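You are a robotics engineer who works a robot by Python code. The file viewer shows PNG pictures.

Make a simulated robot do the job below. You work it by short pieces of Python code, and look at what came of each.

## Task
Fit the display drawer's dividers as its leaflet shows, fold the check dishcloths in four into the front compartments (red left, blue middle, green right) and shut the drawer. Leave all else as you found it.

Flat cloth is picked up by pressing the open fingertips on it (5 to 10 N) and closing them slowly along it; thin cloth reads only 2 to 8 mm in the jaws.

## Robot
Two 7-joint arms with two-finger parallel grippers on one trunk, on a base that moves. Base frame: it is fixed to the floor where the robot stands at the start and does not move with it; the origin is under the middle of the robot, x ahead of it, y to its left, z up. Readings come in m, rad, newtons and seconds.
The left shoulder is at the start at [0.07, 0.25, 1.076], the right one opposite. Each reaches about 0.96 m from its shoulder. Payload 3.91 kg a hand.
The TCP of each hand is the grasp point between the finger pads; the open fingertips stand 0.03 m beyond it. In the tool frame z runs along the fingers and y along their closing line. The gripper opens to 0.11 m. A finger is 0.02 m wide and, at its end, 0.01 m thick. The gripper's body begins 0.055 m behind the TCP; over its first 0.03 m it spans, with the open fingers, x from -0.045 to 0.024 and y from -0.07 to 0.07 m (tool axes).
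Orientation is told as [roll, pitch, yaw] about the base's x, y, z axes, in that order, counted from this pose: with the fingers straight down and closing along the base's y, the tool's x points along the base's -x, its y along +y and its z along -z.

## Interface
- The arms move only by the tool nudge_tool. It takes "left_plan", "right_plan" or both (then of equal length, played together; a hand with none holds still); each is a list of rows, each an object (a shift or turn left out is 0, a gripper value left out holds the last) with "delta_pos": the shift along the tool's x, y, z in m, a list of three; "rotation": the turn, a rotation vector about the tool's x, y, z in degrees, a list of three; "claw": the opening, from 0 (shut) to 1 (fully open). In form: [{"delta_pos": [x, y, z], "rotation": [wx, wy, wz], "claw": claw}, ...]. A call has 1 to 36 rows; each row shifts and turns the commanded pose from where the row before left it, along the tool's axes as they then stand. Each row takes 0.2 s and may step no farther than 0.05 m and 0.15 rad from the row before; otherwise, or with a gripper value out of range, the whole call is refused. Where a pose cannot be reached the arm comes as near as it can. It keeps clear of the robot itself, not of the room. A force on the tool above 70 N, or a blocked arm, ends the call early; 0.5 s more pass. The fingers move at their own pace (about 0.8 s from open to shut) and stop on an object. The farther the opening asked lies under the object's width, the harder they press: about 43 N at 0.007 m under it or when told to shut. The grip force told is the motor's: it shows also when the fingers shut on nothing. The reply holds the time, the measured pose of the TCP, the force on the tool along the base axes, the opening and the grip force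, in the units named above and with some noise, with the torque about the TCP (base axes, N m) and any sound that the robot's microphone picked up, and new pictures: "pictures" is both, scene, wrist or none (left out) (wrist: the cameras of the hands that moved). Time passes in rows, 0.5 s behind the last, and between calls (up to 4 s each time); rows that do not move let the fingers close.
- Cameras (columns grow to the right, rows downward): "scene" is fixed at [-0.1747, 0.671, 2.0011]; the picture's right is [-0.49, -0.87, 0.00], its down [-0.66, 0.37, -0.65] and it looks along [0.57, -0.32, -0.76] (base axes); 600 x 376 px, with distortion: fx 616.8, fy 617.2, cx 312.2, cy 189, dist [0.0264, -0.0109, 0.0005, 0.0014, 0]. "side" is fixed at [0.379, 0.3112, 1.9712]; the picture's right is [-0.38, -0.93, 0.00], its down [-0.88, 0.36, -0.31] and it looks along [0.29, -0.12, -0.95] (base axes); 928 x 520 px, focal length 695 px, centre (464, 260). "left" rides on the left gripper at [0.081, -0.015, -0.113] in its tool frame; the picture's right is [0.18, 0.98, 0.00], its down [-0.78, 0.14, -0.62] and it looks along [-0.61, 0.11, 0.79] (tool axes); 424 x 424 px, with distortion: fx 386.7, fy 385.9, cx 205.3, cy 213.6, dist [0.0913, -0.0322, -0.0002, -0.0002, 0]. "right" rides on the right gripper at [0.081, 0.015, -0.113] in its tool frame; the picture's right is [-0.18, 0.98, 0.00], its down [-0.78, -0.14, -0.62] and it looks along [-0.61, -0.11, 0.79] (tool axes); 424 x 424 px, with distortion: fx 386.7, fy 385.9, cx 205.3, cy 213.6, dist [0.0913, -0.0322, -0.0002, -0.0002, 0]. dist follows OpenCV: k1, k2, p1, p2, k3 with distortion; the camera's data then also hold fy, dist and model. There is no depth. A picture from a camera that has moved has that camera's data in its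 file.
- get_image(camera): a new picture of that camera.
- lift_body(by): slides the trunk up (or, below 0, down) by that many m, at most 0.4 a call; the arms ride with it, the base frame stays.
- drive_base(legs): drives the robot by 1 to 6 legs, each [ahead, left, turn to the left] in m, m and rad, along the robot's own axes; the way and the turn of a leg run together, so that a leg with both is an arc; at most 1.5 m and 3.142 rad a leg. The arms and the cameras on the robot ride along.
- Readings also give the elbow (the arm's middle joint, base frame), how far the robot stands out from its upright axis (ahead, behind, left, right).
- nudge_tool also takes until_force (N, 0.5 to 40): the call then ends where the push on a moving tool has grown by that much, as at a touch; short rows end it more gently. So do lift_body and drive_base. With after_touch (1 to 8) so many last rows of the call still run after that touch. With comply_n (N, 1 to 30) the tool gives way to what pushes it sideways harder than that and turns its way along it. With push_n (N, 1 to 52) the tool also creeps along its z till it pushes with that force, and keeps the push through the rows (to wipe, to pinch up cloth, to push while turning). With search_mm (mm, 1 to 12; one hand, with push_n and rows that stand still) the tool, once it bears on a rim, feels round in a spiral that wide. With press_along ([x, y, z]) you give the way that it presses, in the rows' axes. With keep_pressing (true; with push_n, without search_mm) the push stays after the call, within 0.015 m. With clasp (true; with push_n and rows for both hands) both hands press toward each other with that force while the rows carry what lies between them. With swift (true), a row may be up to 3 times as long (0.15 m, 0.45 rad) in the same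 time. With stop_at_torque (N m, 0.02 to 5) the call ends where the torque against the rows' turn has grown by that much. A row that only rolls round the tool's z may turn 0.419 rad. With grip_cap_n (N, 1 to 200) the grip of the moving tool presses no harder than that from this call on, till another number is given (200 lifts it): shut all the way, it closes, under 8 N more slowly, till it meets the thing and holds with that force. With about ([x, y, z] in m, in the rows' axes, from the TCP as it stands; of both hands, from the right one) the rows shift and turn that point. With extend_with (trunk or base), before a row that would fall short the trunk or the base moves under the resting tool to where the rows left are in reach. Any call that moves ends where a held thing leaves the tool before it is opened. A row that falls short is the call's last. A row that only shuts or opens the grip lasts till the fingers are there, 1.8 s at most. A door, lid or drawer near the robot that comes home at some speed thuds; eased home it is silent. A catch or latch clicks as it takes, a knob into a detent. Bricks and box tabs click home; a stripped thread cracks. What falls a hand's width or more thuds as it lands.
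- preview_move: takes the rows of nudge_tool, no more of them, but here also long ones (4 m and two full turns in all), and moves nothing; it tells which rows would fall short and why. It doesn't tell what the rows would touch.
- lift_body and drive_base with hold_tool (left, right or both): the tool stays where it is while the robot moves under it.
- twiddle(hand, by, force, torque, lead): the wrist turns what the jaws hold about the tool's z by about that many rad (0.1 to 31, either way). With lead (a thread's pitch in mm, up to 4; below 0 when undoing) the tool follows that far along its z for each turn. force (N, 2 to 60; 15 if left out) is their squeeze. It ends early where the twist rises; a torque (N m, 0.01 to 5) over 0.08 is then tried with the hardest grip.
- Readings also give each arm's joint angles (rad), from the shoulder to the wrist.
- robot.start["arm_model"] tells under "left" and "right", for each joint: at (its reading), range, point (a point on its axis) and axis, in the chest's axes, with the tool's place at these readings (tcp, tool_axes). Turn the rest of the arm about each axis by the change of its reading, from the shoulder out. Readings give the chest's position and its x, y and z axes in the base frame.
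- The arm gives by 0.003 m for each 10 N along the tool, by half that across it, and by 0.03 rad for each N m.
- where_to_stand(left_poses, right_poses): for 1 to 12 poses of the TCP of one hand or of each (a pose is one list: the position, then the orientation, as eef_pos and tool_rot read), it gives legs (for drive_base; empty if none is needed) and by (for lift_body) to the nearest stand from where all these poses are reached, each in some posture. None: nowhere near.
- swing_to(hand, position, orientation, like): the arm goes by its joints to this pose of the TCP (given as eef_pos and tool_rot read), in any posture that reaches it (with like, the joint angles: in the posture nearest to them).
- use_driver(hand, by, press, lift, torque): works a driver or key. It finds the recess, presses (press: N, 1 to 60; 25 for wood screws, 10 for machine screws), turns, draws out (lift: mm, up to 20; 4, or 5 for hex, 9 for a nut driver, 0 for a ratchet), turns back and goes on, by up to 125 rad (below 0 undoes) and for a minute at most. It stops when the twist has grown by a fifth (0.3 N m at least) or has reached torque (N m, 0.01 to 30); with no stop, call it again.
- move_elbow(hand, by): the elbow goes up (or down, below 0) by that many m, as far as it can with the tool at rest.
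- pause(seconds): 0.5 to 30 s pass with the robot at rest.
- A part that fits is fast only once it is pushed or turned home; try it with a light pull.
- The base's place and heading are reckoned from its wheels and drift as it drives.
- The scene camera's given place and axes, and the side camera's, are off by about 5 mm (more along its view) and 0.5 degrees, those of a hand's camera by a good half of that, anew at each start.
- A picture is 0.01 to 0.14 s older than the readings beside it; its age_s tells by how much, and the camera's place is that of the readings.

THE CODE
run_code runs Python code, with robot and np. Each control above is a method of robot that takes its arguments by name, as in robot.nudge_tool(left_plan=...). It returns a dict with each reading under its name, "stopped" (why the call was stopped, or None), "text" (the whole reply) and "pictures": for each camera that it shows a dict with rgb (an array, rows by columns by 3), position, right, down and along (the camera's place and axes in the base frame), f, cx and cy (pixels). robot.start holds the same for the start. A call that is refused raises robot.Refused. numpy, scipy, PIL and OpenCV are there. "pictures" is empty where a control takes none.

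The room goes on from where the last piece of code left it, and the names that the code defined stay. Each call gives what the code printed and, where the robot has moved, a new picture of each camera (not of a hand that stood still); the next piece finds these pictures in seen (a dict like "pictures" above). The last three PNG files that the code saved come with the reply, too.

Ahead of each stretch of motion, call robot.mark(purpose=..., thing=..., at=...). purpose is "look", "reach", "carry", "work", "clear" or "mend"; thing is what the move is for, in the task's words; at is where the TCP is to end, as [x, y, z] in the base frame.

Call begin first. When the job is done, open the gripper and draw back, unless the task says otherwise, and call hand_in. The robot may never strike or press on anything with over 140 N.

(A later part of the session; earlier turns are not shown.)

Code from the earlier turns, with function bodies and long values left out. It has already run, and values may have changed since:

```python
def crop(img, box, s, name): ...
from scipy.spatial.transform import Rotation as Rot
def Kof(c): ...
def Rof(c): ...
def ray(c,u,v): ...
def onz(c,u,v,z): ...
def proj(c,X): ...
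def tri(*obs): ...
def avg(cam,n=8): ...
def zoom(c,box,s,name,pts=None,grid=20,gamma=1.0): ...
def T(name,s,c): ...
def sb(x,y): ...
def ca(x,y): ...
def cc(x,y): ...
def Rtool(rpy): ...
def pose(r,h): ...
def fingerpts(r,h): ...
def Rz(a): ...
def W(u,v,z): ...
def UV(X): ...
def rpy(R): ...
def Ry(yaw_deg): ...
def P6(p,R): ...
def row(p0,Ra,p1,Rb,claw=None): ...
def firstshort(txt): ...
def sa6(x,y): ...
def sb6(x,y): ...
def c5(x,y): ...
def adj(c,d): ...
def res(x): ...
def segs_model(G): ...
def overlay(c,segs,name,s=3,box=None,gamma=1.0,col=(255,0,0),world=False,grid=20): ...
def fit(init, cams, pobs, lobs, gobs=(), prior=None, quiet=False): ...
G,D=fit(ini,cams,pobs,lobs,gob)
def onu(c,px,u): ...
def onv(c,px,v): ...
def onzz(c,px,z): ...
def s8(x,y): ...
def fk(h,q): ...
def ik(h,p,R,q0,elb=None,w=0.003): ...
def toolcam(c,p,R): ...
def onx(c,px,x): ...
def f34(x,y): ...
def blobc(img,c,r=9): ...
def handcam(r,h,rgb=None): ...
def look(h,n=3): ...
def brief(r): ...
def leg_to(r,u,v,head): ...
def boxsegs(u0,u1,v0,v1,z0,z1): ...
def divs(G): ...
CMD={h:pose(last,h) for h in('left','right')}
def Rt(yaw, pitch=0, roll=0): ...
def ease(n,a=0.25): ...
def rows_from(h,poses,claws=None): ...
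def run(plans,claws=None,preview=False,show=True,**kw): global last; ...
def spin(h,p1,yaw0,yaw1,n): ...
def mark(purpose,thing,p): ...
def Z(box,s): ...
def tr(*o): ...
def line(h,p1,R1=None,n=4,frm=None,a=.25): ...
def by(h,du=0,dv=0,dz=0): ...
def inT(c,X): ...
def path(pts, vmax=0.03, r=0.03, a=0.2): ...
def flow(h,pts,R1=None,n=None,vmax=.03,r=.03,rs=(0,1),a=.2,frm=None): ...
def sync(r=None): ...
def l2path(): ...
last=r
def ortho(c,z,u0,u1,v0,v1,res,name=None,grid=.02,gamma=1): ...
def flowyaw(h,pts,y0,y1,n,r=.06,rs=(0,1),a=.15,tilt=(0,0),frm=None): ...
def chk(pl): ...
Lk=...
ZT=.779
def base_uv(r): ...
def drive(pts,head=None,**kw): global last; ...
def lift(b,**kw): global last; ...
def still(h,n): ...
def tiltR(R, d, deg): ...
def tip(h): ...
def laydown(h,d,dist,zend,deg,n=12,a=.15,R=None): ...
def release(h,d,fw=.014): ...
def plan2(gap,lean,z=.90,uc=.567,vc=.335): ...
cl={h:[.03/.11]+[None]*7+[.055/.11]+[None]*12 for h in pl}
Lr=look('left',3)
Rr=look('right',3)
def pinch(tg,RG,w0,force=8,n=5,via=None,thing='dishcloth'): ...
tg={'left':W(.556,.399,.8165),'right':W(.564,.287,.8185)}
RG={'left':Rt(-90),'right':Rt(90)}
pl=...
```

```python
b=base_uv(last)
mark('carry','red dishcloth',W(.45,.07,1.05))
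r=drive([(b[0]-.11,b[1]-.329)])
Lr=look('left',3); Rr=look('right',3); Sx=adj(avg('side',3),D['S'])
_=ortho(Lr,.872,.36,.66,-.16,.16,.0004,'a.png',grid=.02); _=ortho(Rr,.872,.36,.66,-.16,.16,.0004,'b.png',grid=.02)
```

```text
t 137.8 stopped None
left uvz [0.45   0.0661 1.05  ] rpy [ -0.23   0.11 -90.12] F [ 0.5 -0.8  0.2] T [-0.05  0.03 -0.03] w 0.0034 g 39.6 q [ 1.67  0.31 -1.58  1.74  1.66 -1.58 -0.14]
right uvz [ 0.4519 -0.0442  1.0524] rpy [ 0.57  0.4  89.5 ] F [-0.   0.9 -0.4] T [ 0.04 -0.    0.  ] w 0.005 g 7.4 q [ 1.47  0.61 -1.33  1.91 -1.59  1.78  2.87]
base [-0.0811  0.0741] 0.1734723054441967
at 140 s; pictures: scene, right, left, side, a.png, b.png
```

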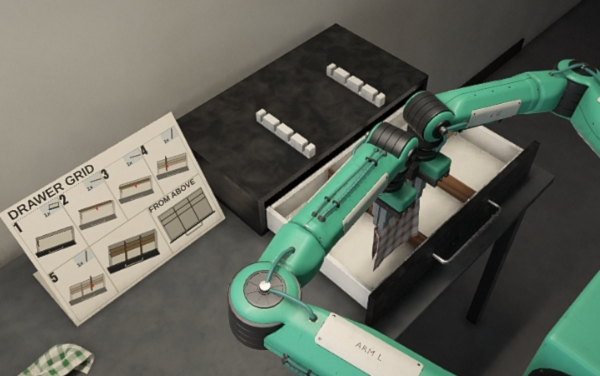

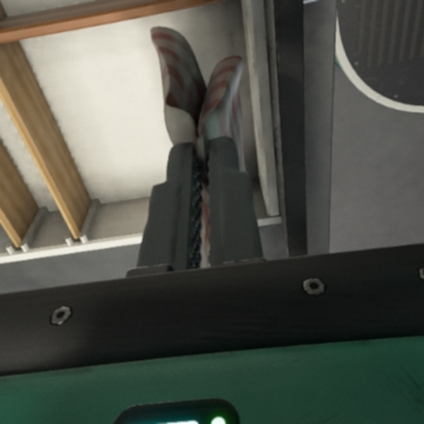

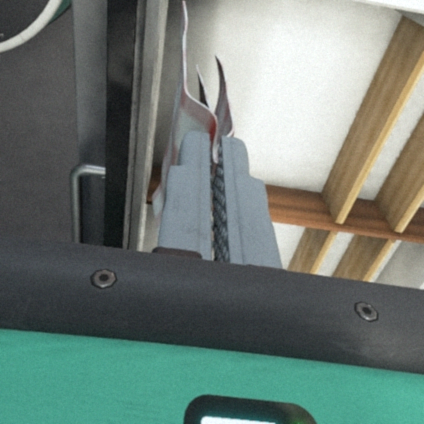

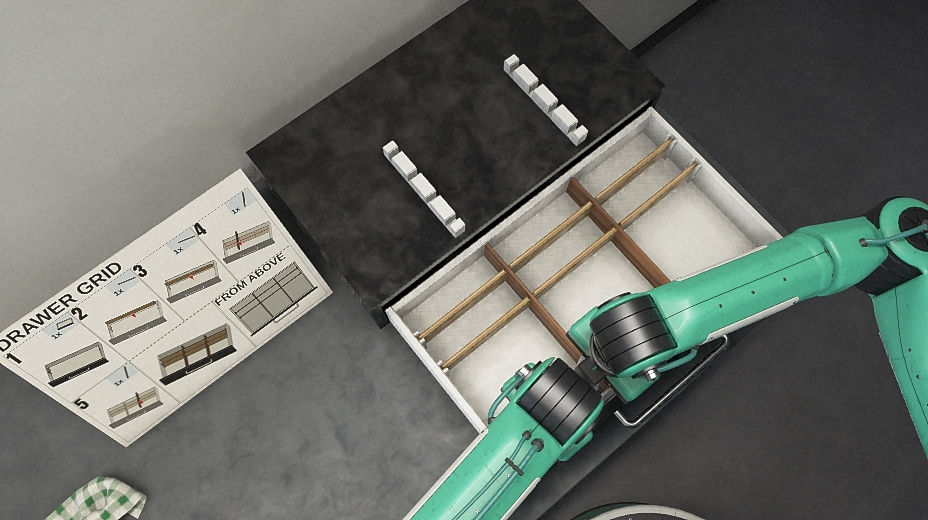

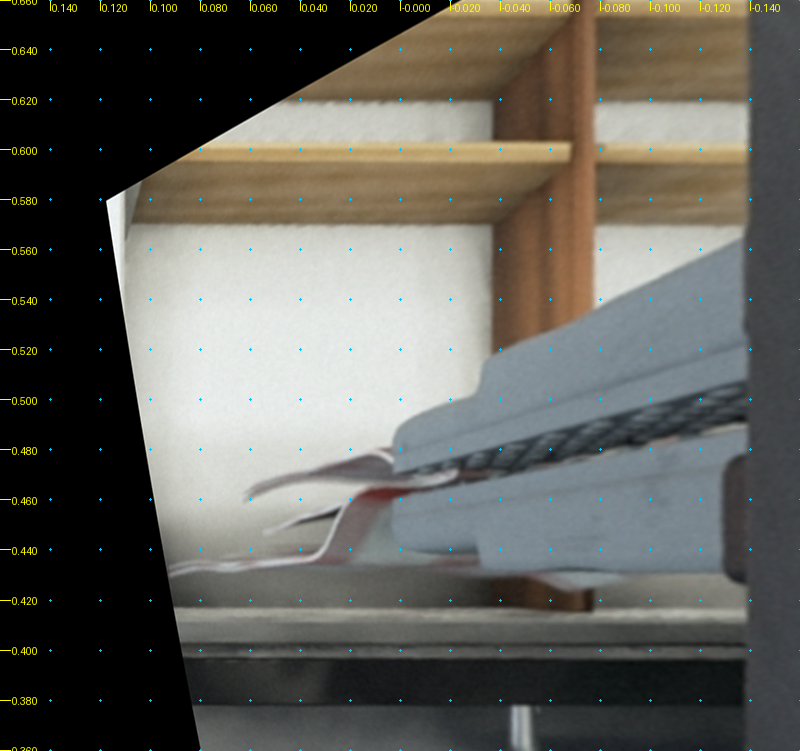

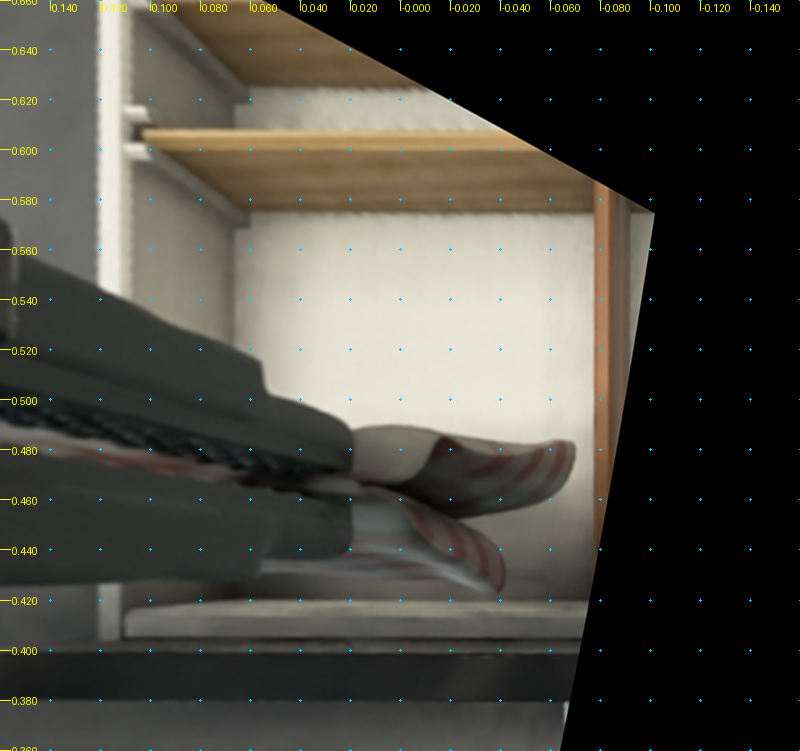

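```python
def layin(h,u0,u1,dv,zf,lean=10,n=19):
    t0=UV(tip(h)); Ra=RG[h]; v=t0[1]+dv
    pts=[W(*t0),W(u0+.02,v,zf+.168),W(u0,v,zf+.133),W(u1,v,zf+.014)]
    q,s,_=path(pts,r=.012); out=[]; E=Rot.from_matrix(Ra.T@CMD[h][1]).as_rotvec()
    for e in ease(n,.15):
        t=np.array([np.interp(e*s[-1],s,q[:,k]) for k in range(3)]); k=np.clip((zf+.133-t[2])/.09,0,1)
        Rn=tiltR(Ra@Rot.from_rotvec(E*max(0,1-3*e)).as_matrix(),(1,0),lean*k); out.append((t-.03*Rn[:,2],Rn))
    return out
sync()
pl={'left':layin('left',.423,.551,.004,.808),'right':layin('right',.427,.555,.004,.810)}
chk(pl); rr=run(pl,preview=True)
if 'every row' in rr['text']:
    mark('carry','red dishcloth',pl['left'][-1][0]); r=run(pl)
```

```text
left 19 max step 0.0162 1.23 (8.59)
right 19 max step 0.0162 1.23 (8.59)
every row is in reach
t 144.1 stopped None
left uvz [0.5556 0.0684 0.8524] rpy [ -9.97   0.29 -90.24] F [ 0.2 -0.5  0.6] T [-0.06 -0.05  0.  ] w 0.0034 g 38.9 q [ 1.38  0.15 -1.7   1.15  1.6  -1.45 -0.58]
right uvz [ 0.5597 -0.0419  0.854 ] rpy [10.14 -0.17 90.07] F [0.2 1.1 1.7] T [-0.06  0.02  0.01] w 0.0048 g 7.4 q [ 1.25  0.41 -1.46  1.31 -1.72  1.58  2.46]
{"left joints allow a turn about the tool's z of": [2.269, -2.443], "right joints allow a turn about the tool's z of": [0.524, -2.793]}
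at 144 s; pictures: scene, right, left, side
```

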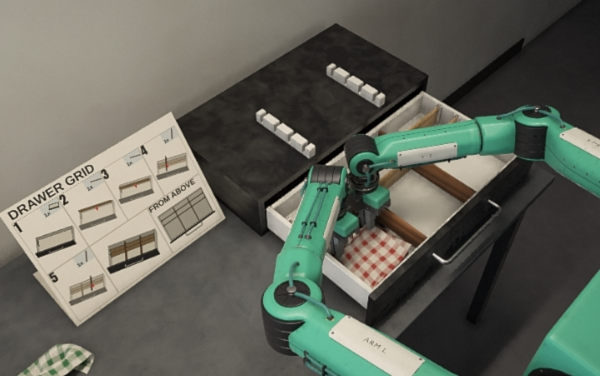

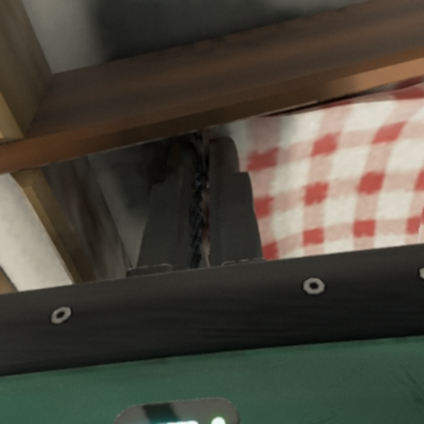

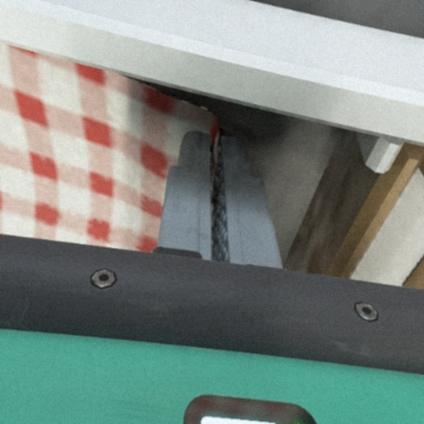

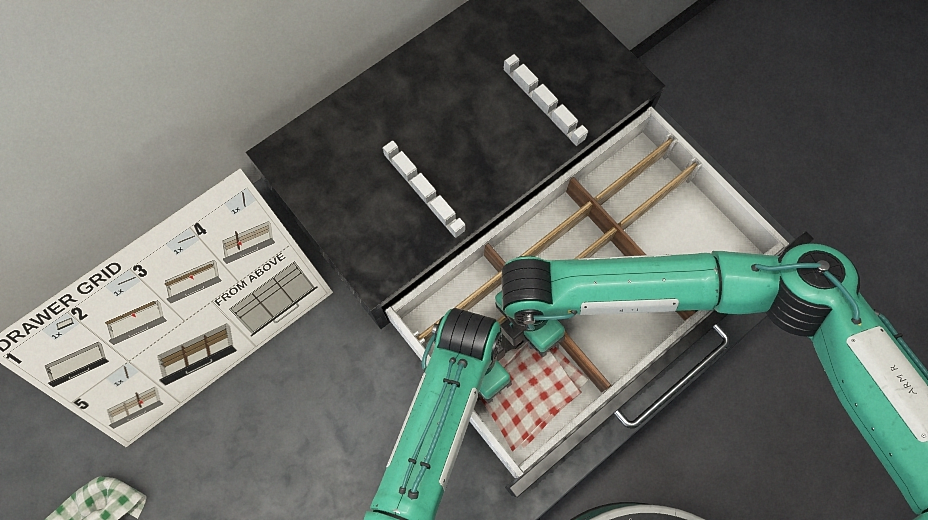

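```python
sync(); pl={}
for h in RG:
    p,R=CMD[h]
    a=[(p,R),(p+W(.003,0,.004),R),(p+W(.007,0,.014),R),(p+W(.011,0,.03),R)]
    pl[h]=a+line(h,p+W(0,.03 if h=='left' else -.03,.16),RG[h],n=6,frm=a[-1])
mark('clear','red dishcloth',pl['left'][-1][0])
r=run(pl,{h:[.02/.11]+[None]*9 for h in pl})
Sx=adj(avg('side',5),D['S']); _=ortho(Sx,.812,.39,.65,-.12,.14,.0003,'a.png',grid=.02)
Lr=look('left',3); _=ortho(Lr,.812,.39,.65,-.12,.14,.0003,'b.png',grid=.02)
```

```text
t 153.1 stopped None
left uvz [0.5553 0.0991 1.0123] rpy [  0.29  -0.11 -89.84] F [0.  0.  0.4] T [-0.   -0.01  0.  ] w 0.0203 g 0.1 q [ 1.61  0.31 -1.62  1.45  1.61 -1.53 -0.43]
right uvz [ 0.5588 -0.0717  1.0142] rpy [ 0.11  0.11 90.07] F [ 0.   0.  -0.3] T [0. 0. 0.] w 0.0198 g 0.0 q [ 1.44  0.55 -1.38  1.57 -1.68  1.7   2.57]
{"left joints allow a turn about the tool's z of": [2.443, -3.491], "right joints allow a turn about the tool's z of": [0.349, -5.411]}
at 153 s; pictures: scene, right, left, side, a.png, b.png
```

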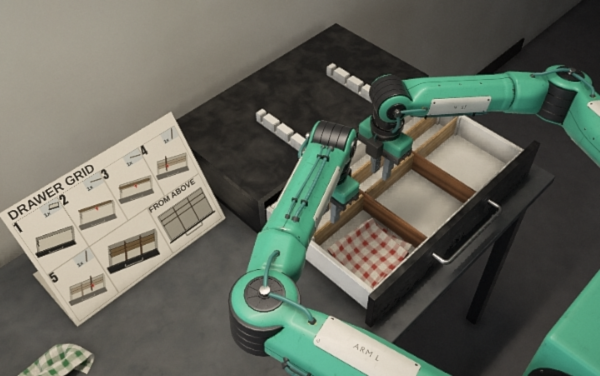

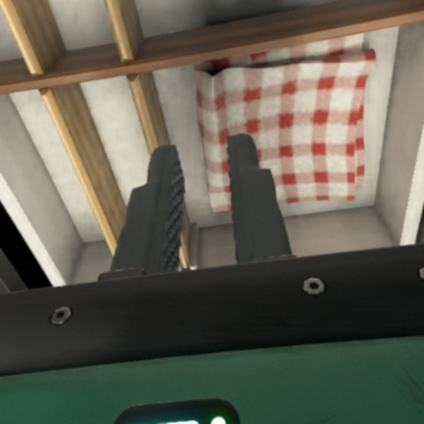

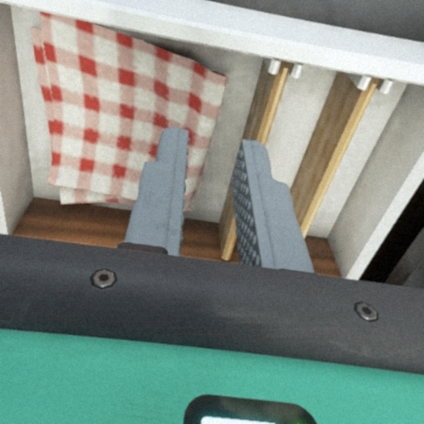

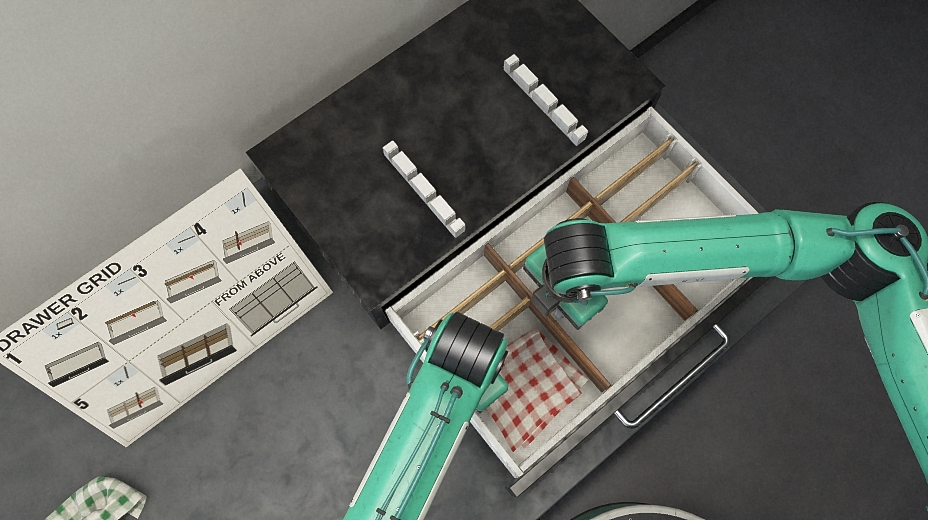

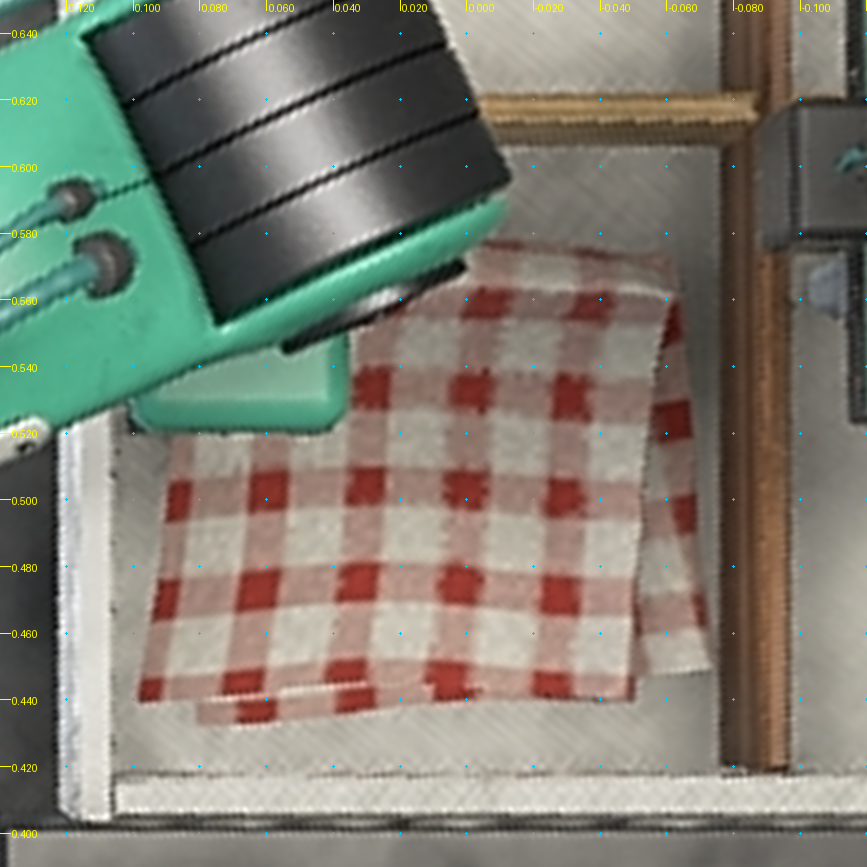

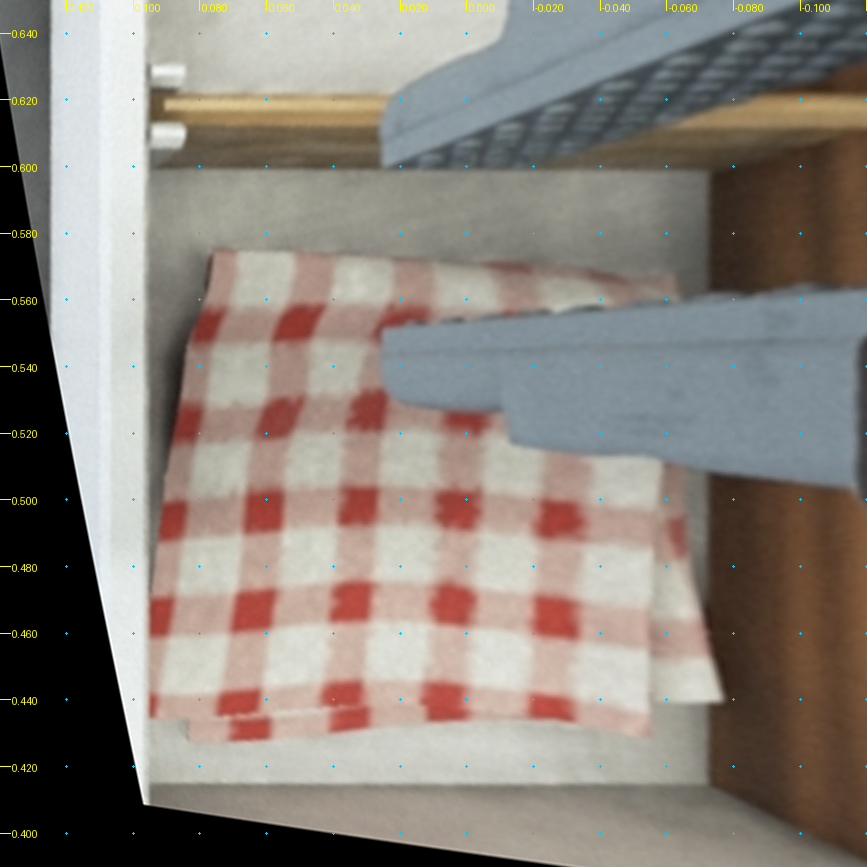

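```python
mark('reach','blue dishcloth',W(.46,.83,.98))
r=drive([(-.02,.70)])
La3=look('left',3); Ra3=look('right',3)
pl={'left':line('left',W(.46,.84,.975),Rt(-90),n=8),'right':line('right',W(.48,.62,.975),Rt(90),n=8)}
rr=run(pl,preview=True)
if 'every row' in rr['text']:
    r=run(pl,{h:[1]*8 for h in pl})
    Lb3=look('left',5); Rb3=look('right',5)
    zoom(Lb3,(0,0,424,280),3.3,'a.png',gamma=.9); zoom(Rb3,(0,0,424,280),3.3,'b.png',gamma=.9)
    _=ortho(Lb3,.79,.33,.6,.6,.88,.00025,'c.png',grid=.02)
```

```text
t 156.8 stopped None
left uvz [0.6154 0.7447 1.012 ] rpy [  0.23  -0.11 -89.61] F [0.2 0.1 0.7] T [-0.03  0.02  0.01] w 0.0203 g 0.1 q [ 1.61  0.31 -1.62  1.45  1.61 -1.53 -0.44]
right uvz [0.6196 0.5742 1.0139] rpy [ 0.11  0.11 90.36] F [-0.1  0.3 -0.3] T [-0.05 -0.    0.  ] w 0.0198 g 0.2 q [ 1.44  0.55 -1.38  1.57 -1.68  1.7   2.57]
base [-0.0187  0.7192] 0.11617652593111433
every row is in reach
t 159.6 stopped None
left uvz [0.4598 0.8398 0.9745] rpy [  0.     0.17 -90.12] F [0.3 0.1 0.5] T [-0.01  0.03  0.  ] w 0.1101 g 0.1 q [ 1.57  0.66 -1.67  2.07  1.52 -1.48 -0.17]
right uvz [0.4802 0.6199 0.9749] rpy [ 0.23  0.   90.36] F [ 0.  -0.2 -0.4] T [0.02 0.   0.01] w 0.1099 g 0.1 q [ 1.35  0.59 -1.4   1.99 -1.72  1.68  2.94]
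{"left joints allow a turn about the tool's z of": [2.793, -3.142], "right joints allow a turn about the tool's z of": [0.0, -5.934]}
at 160 s; pictures: scene, right, left, side, a.png, b.png, c.png
```

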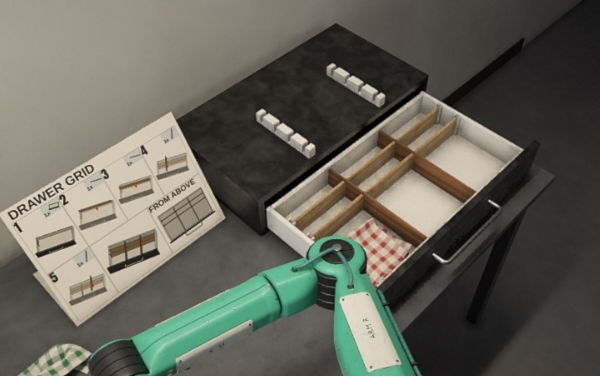

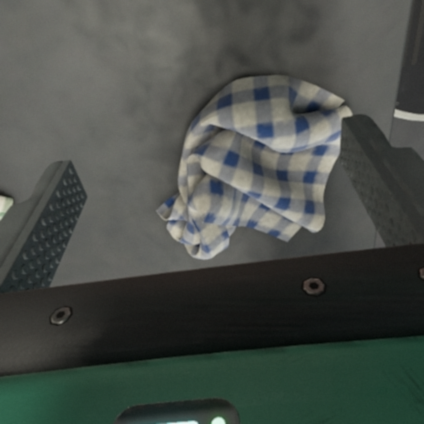

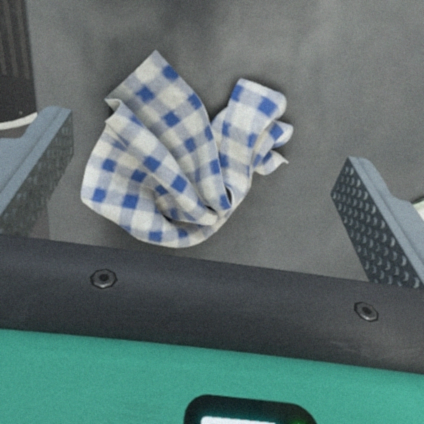

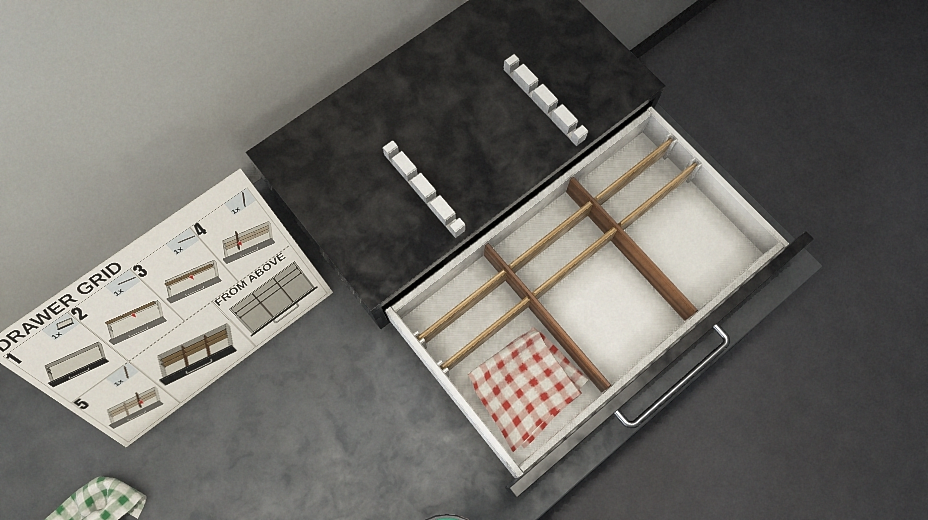

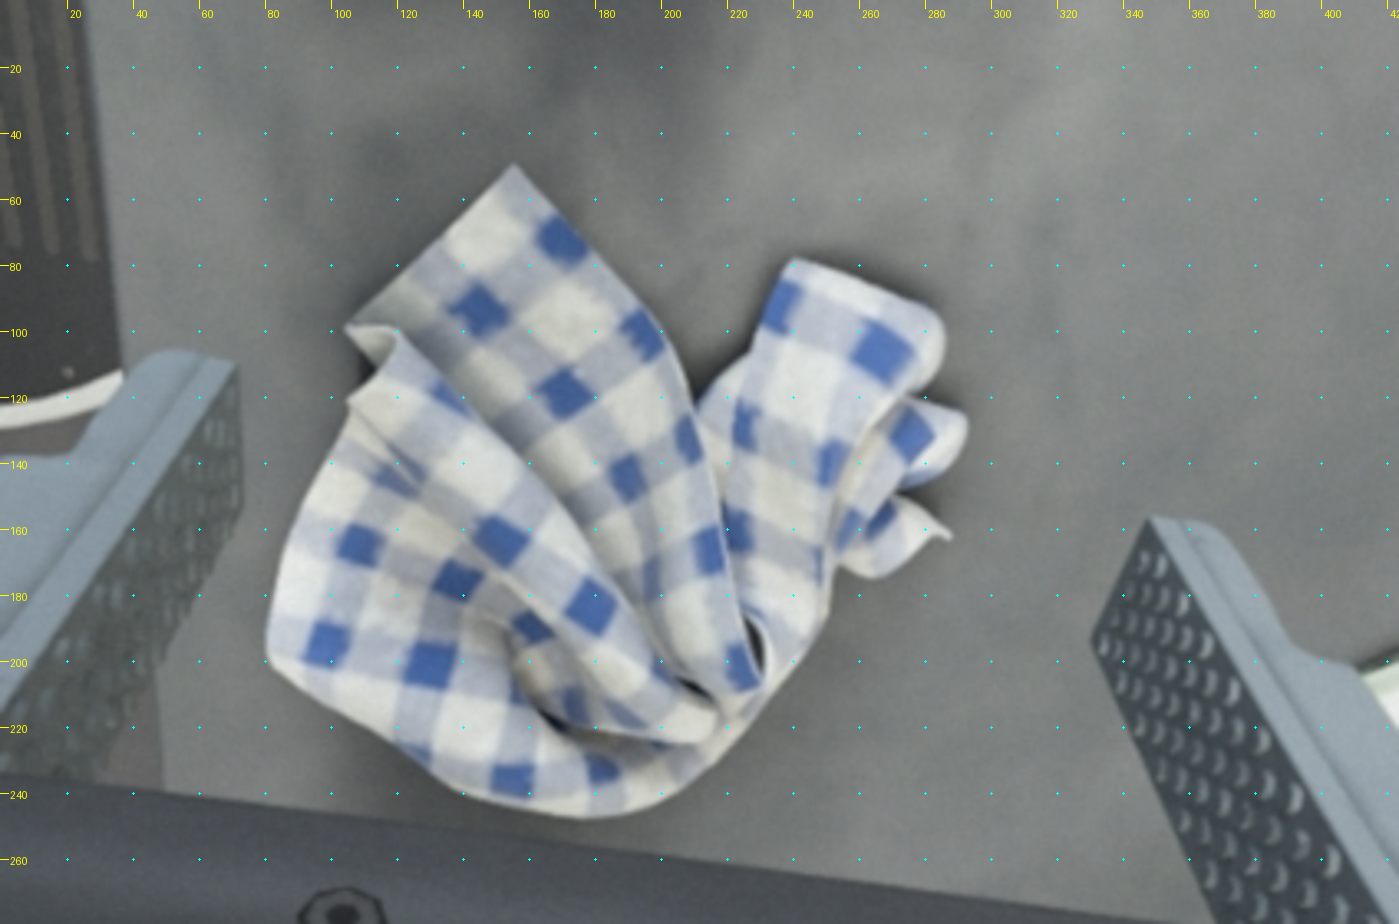

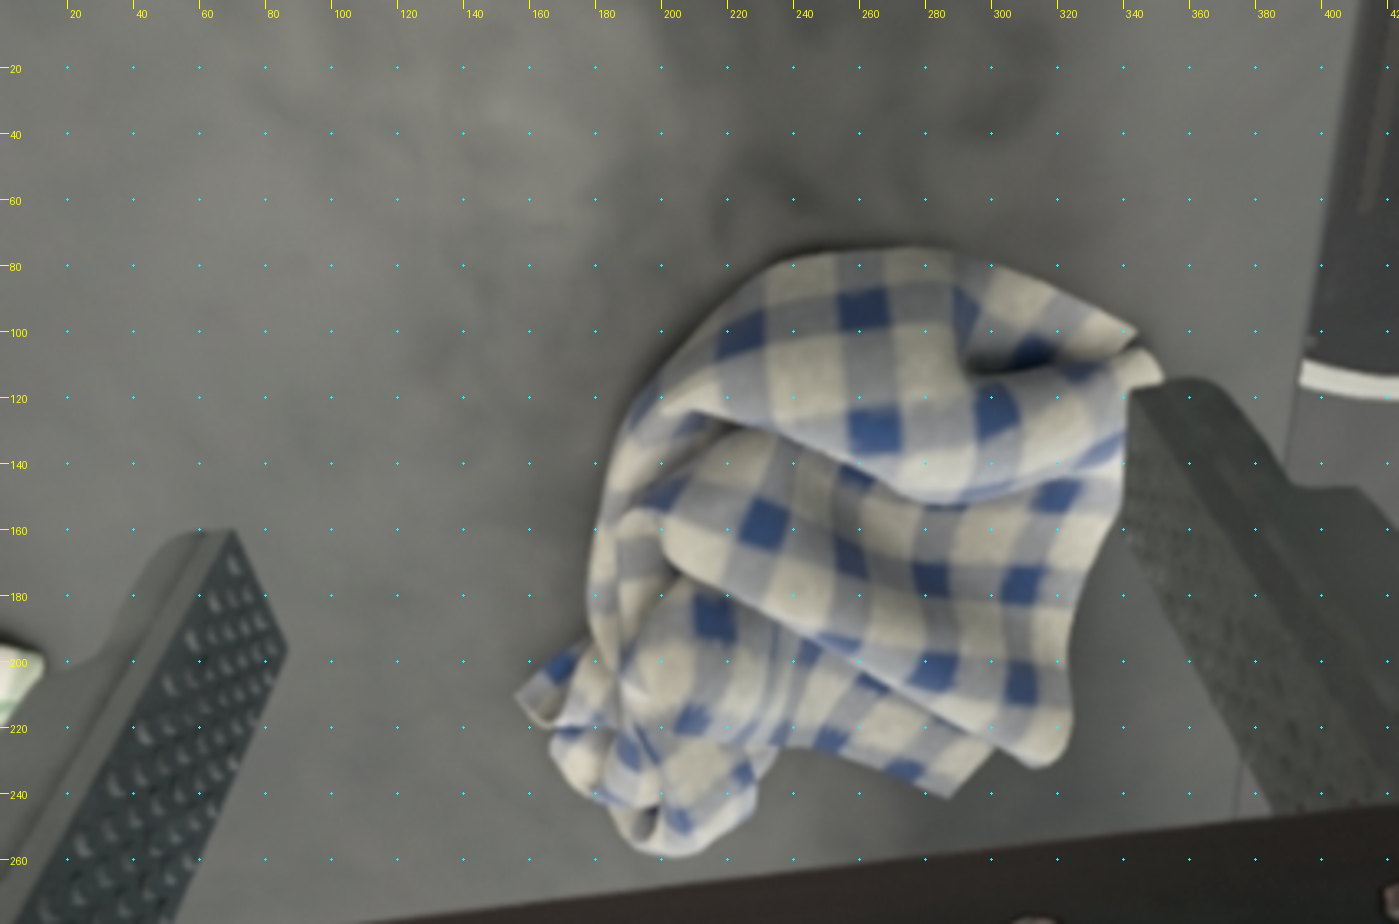

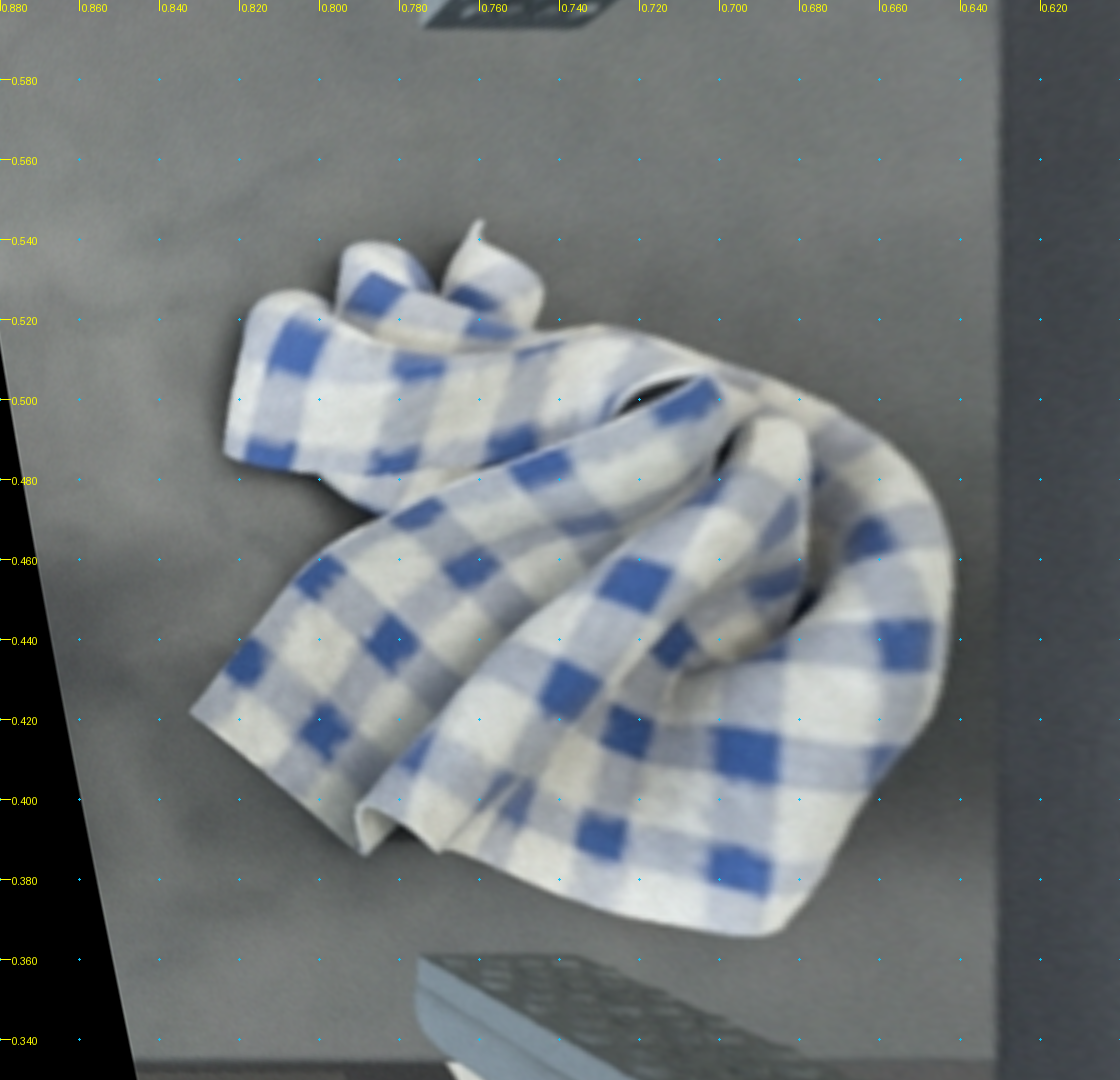

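```python
z33=Z((0,0),3.3); z30=Z((0,0),3)
print('A',tr((Lb3,z33(515,163)),(Rb3,z33(949,798))),tr((Lk,z30(912,417)),(Lb3,z33(515,163))))
print('B',tr((Lk,z30(1165,201)),(Rb3,z33(1138,333))))
for z in (.78,.79,.80,.81): print(z,onzz(Rb3,z33(1138,333),z),onzz(Lk,z30(1165,201),z),onzz(Rb3,z33(1150,352),z))
print('pleat top',tr((Lb3,z33(272,662)),(Rb3,z33(1160,372))))
zoom(Rb3,(240,60,370,180),9,'a.png',gamma=.8,grid=10)
zoom(Lk,(310,20,410,110),12,'b.png',gamma=1,grid=10)
zoom(Ra3,(0,0,424,280),3.3,'c.png',gamma=.9)
```

```text
A (array([0.4227, 0.8293, 0.7765]), [0.0014, 0.0014]) (array([0.4246, 0.8306, 0.7778]), [0.0033, 0.0033])
B (array([0.3753, 0.6796, 0.7807]), [0.0019, 0.0019])
0.78 [0.3742 0.6783 0.78  ] [0.3757 0.6818 0.78  ] [0.371  0.6837 0.78  ]
0.79 [0.3771 0.6737 0.79  ] [0.3815 0.6753 0.79  ] [0.374 0.679 0.79 ]
0.8 [0.3801 0.6692 0.8   ] [0.3873 0.6687 0.8   ] [0.3771 0.6743 0.8   ]
0.81 [0.3831 0.6646 0.81  ] [0.3931 0.6622 0.81  ] [0.3802 0.6695 0.81  ]
pleat top (array([0.3689, 0.6857, 0.7881]), [0.0018, 0.0018])
at 160 s; pictures: a.png, b.png, c.png
```

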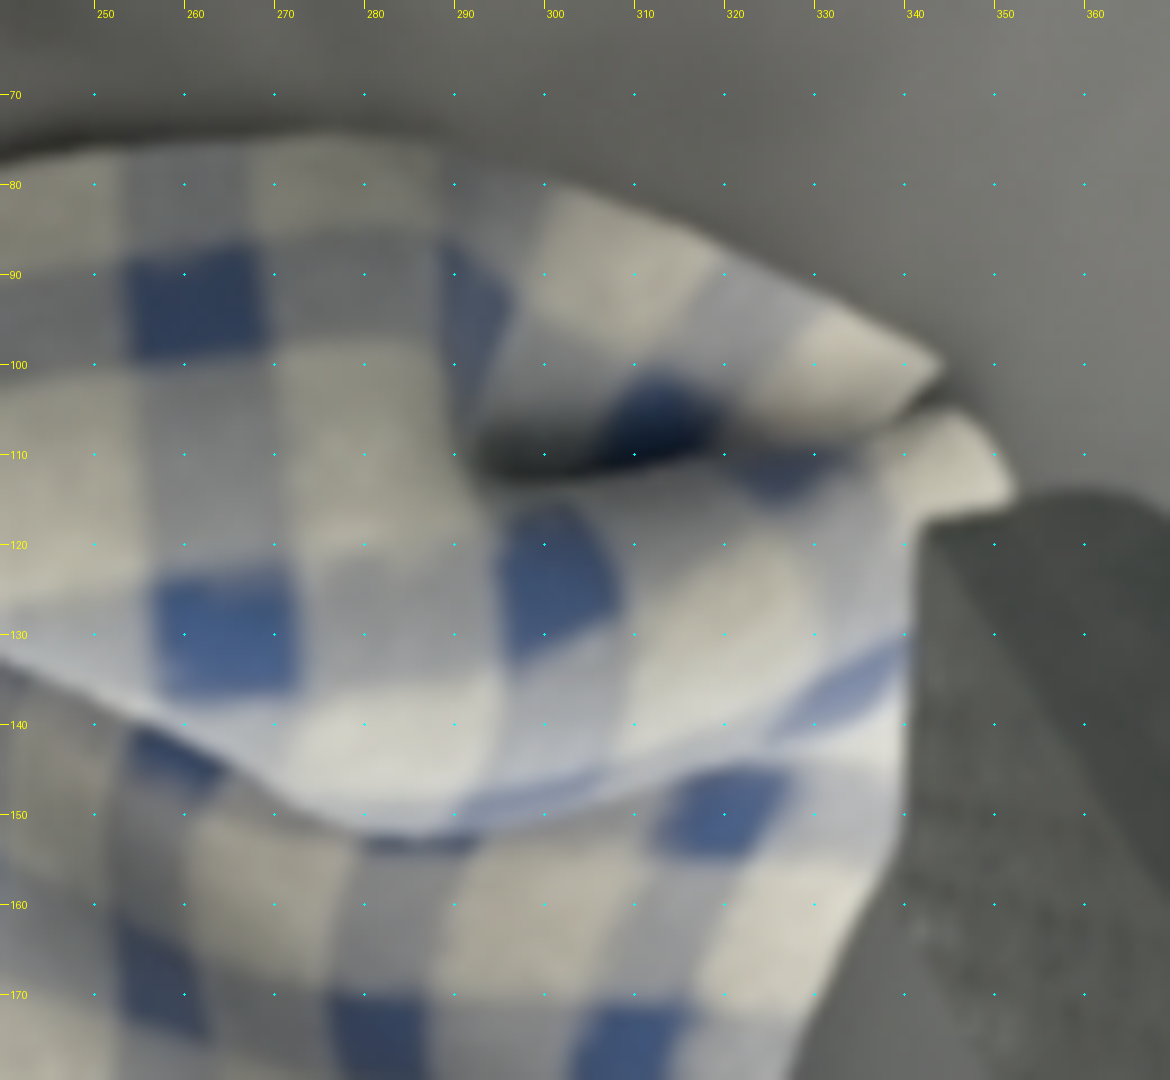

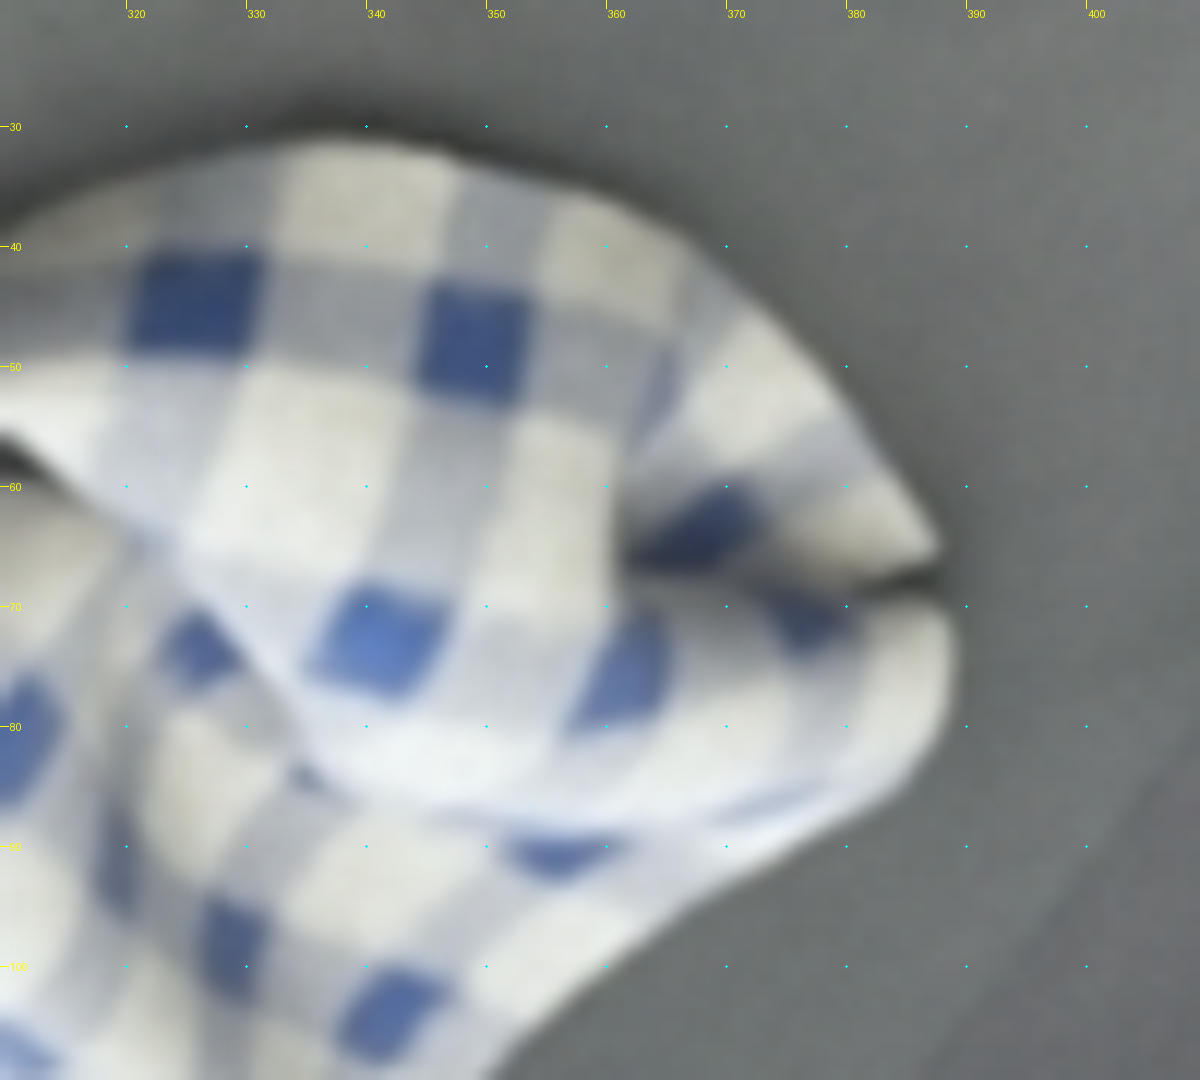

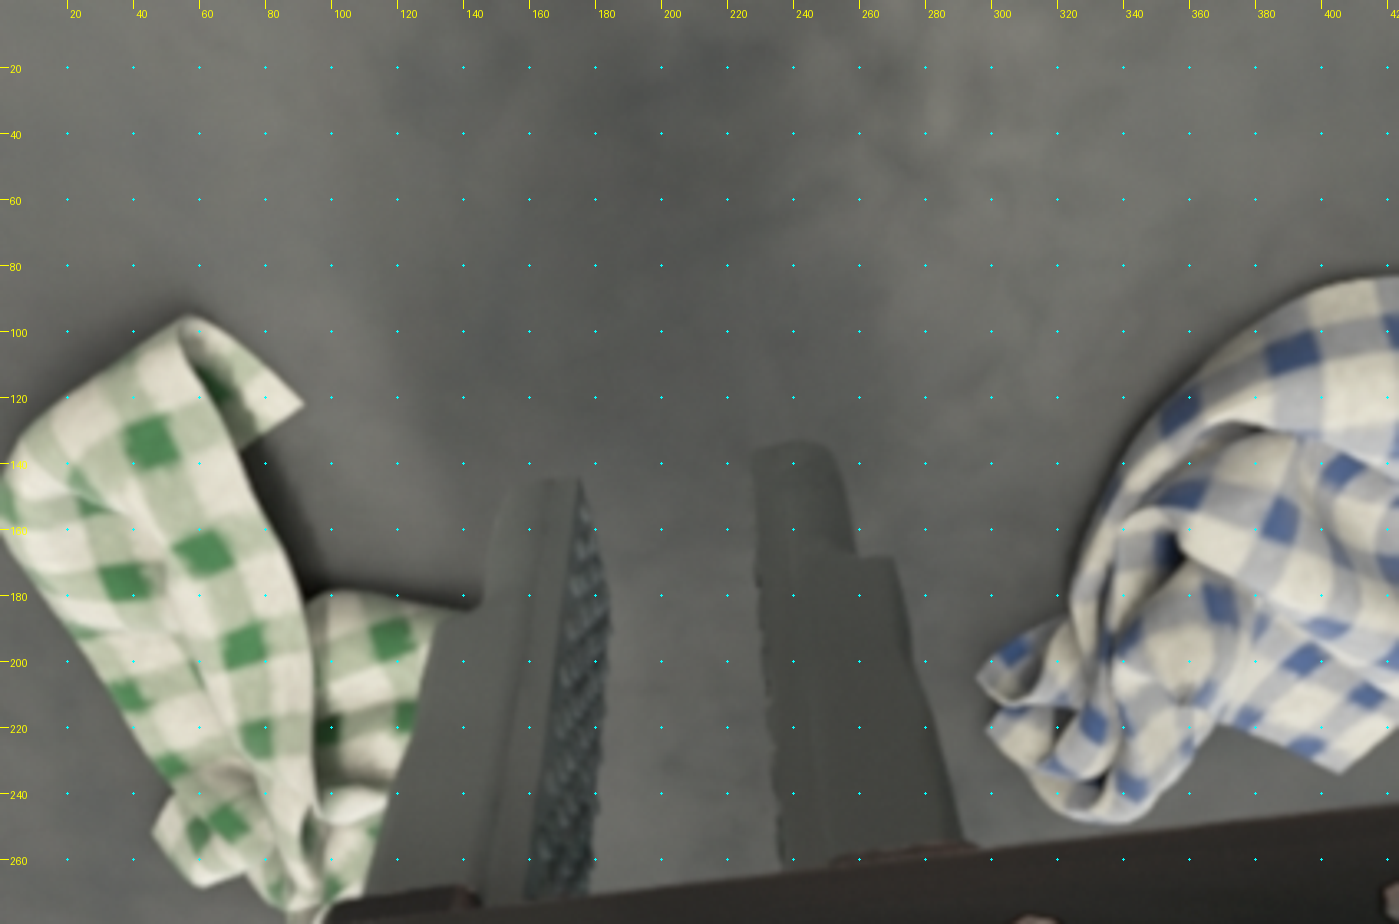

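```python
A=onzz(Lb3,z33(515,163),.78); e1=onzz(Lb3,z33(375,300),.78)-A; e2=onzz(Lb3,z33(650,312),.782)-A
e1[2]=e2[2]=0; e1/=np.linalg.norm(e1); e2/=np.linalg.norm(e2); psi=np.degrees(np.arctan2(e1[1],e1[0])); print(A,e1,e2,psi)
g=A+.014*e1+.024*e2
sync()
tg={'left':W(g[0],g[1],.8155)}; RG={'left':Rt(psi)}
via={'left':flow('left',[tg['left']+[0,0,.05],tg['left']],R1=RG['left'],n=10,rs=(0,.75))}
rr=run(via,preview=True)
def pinch(tg,RG,w0,force=8,n=5,via=None,thing='dishcloth',setw=True):
    sync(); hs=list(tg)
    mark('reach',thing,tg[hs[0]])
    pl={h:line(h,tg[h],RG[h],n=n) if via is None else via[h] for h in hs}
    r=run(pl,{h:[w0/.11]*len(pl[h]) for h in hs},show=False)
    if r['stopped']: brief(r); return r
    sync(); mark('work',thing,tg[hs[0]]-[0,0,.006]); k=max(5,int(w0/.0065))
    r=run({h:still(h,k+5) for h in hs},{h:[None]*4+list(np.linspace(w0/.11,0,k+1)[1:])+[0] for h in hs},push_n=force); return r
if 'every row' in rr['text']: r=pinch(tg,RG,.034,7,via=via,thing='blue dishcloth')
```

```text
[0.4215 0.8302 0.78  ] [-0.6309 -0.7759  0.    ] [ 0.7931 -0.6091  0.    ] -129.11748829524657
every row is in reach
t 165.1 stopped None
left uvz [0.4323 0.8035 0.8095] rpy [   0.11   -0.17 -128.8 ] F [0.5 0.9 7.6] T [0.02 0.04 0.01] w 0.0019 g 43.1 q [ 1.34  0.53 -1.87  1.96  1.21 -1.28 -0.74]
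right uvz [0.4795 0.6199 0.9745] rpy [ 0.11  0.   90.36] F [ 0.1 -0.2 -0.3] T [0.03 0.01 0.01] w 0.1099 g 0.1 q [ 1.34  0.59 -1.4   1.99 -1.73  1.68  2.94]
{"left joints allow a turn about the tool's z of": [2.269, -4.189]}
at 165 s; pictures: scene, left, side
```

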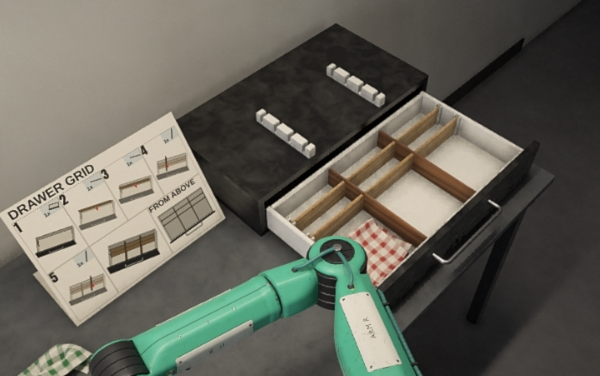

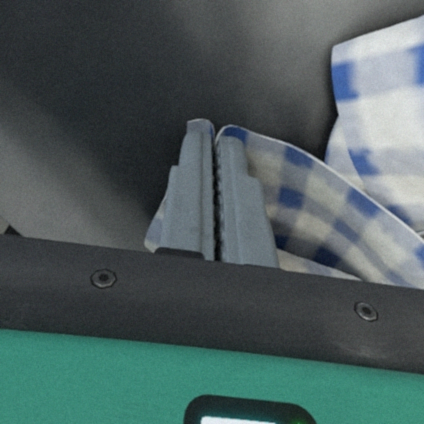

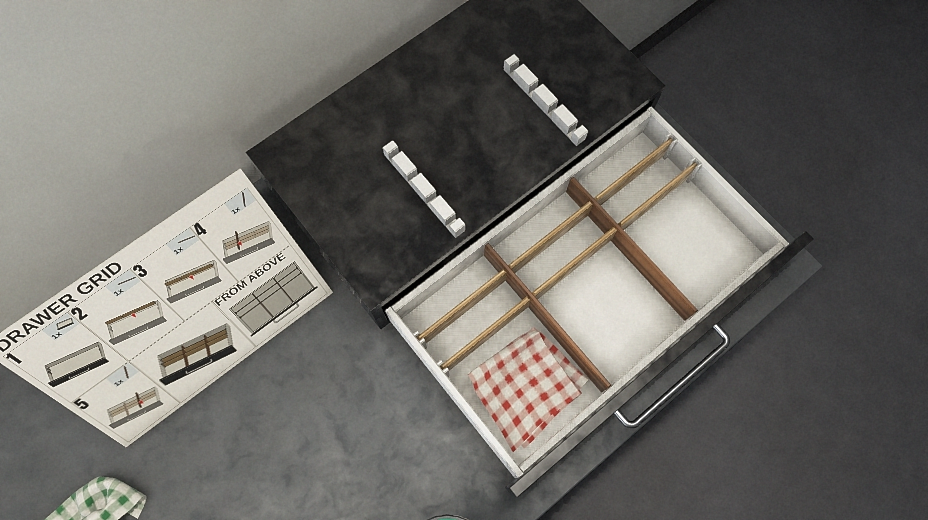

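```python
sync()
pl={'left':flowyaw('left',[by('left',0,.01,.05),W(.42,.925,.885)],psi,-100,24,r=.04,a=.2),
    'right':flowyaw('right',[W(.39,.69,.915)],90,255,24,a=.1)}
cl={'right':[.036/.11]*24}
chk(pl); rr=run(pl,cl,preview=True)
if 'every row' in rr['text']:
    mark('work','blue dishcloth',pl['left'][-1][0]); r=run(pl,cl)
    Lc3=look('left',4); Rc3=look('right',4)
    zoom(Lc3,(0,0,424,280),3.3,'a.png',gamma=.9); zoom(Rc3,(0,0,424,280),3.3,'b.png',gamma=.9)
```

```text
left 24 max step 0.0081 1.48 (8.59)
right 24 max step 0.0059 7.57 (8.59)
every row is in reach
t 170.9 stopped None
left uvz [0.4196 0.9261 0.8819] rpy [   0.17   -0.17 -100.21] F [0.4 0.2 0.6] T [-0.03  0.04 -0.03] w 0.0018 g 41.8 q [ 1.42  0.9  -1.79  2.18  1.29 -1.35 -0.43]
right uvz [0.3914 0.6902 0.9151] rpy [  -0.11    0.11 -105.42] F [-0.  -0.1  0. ] T [0.02 0.   0.01] w 0.0357 g 0.1 q [ 1.39  0.43 -1.66  2.11 -1.8   1.51  0.4 ]
{"left joints allow a turn about the tool's z of": [2.618, -3.491], "right joints allow a turn about the tool's z of": [2.793, -3.316]}
at 171 s; pictures: scene, right, left, side, a.png, b.png
```

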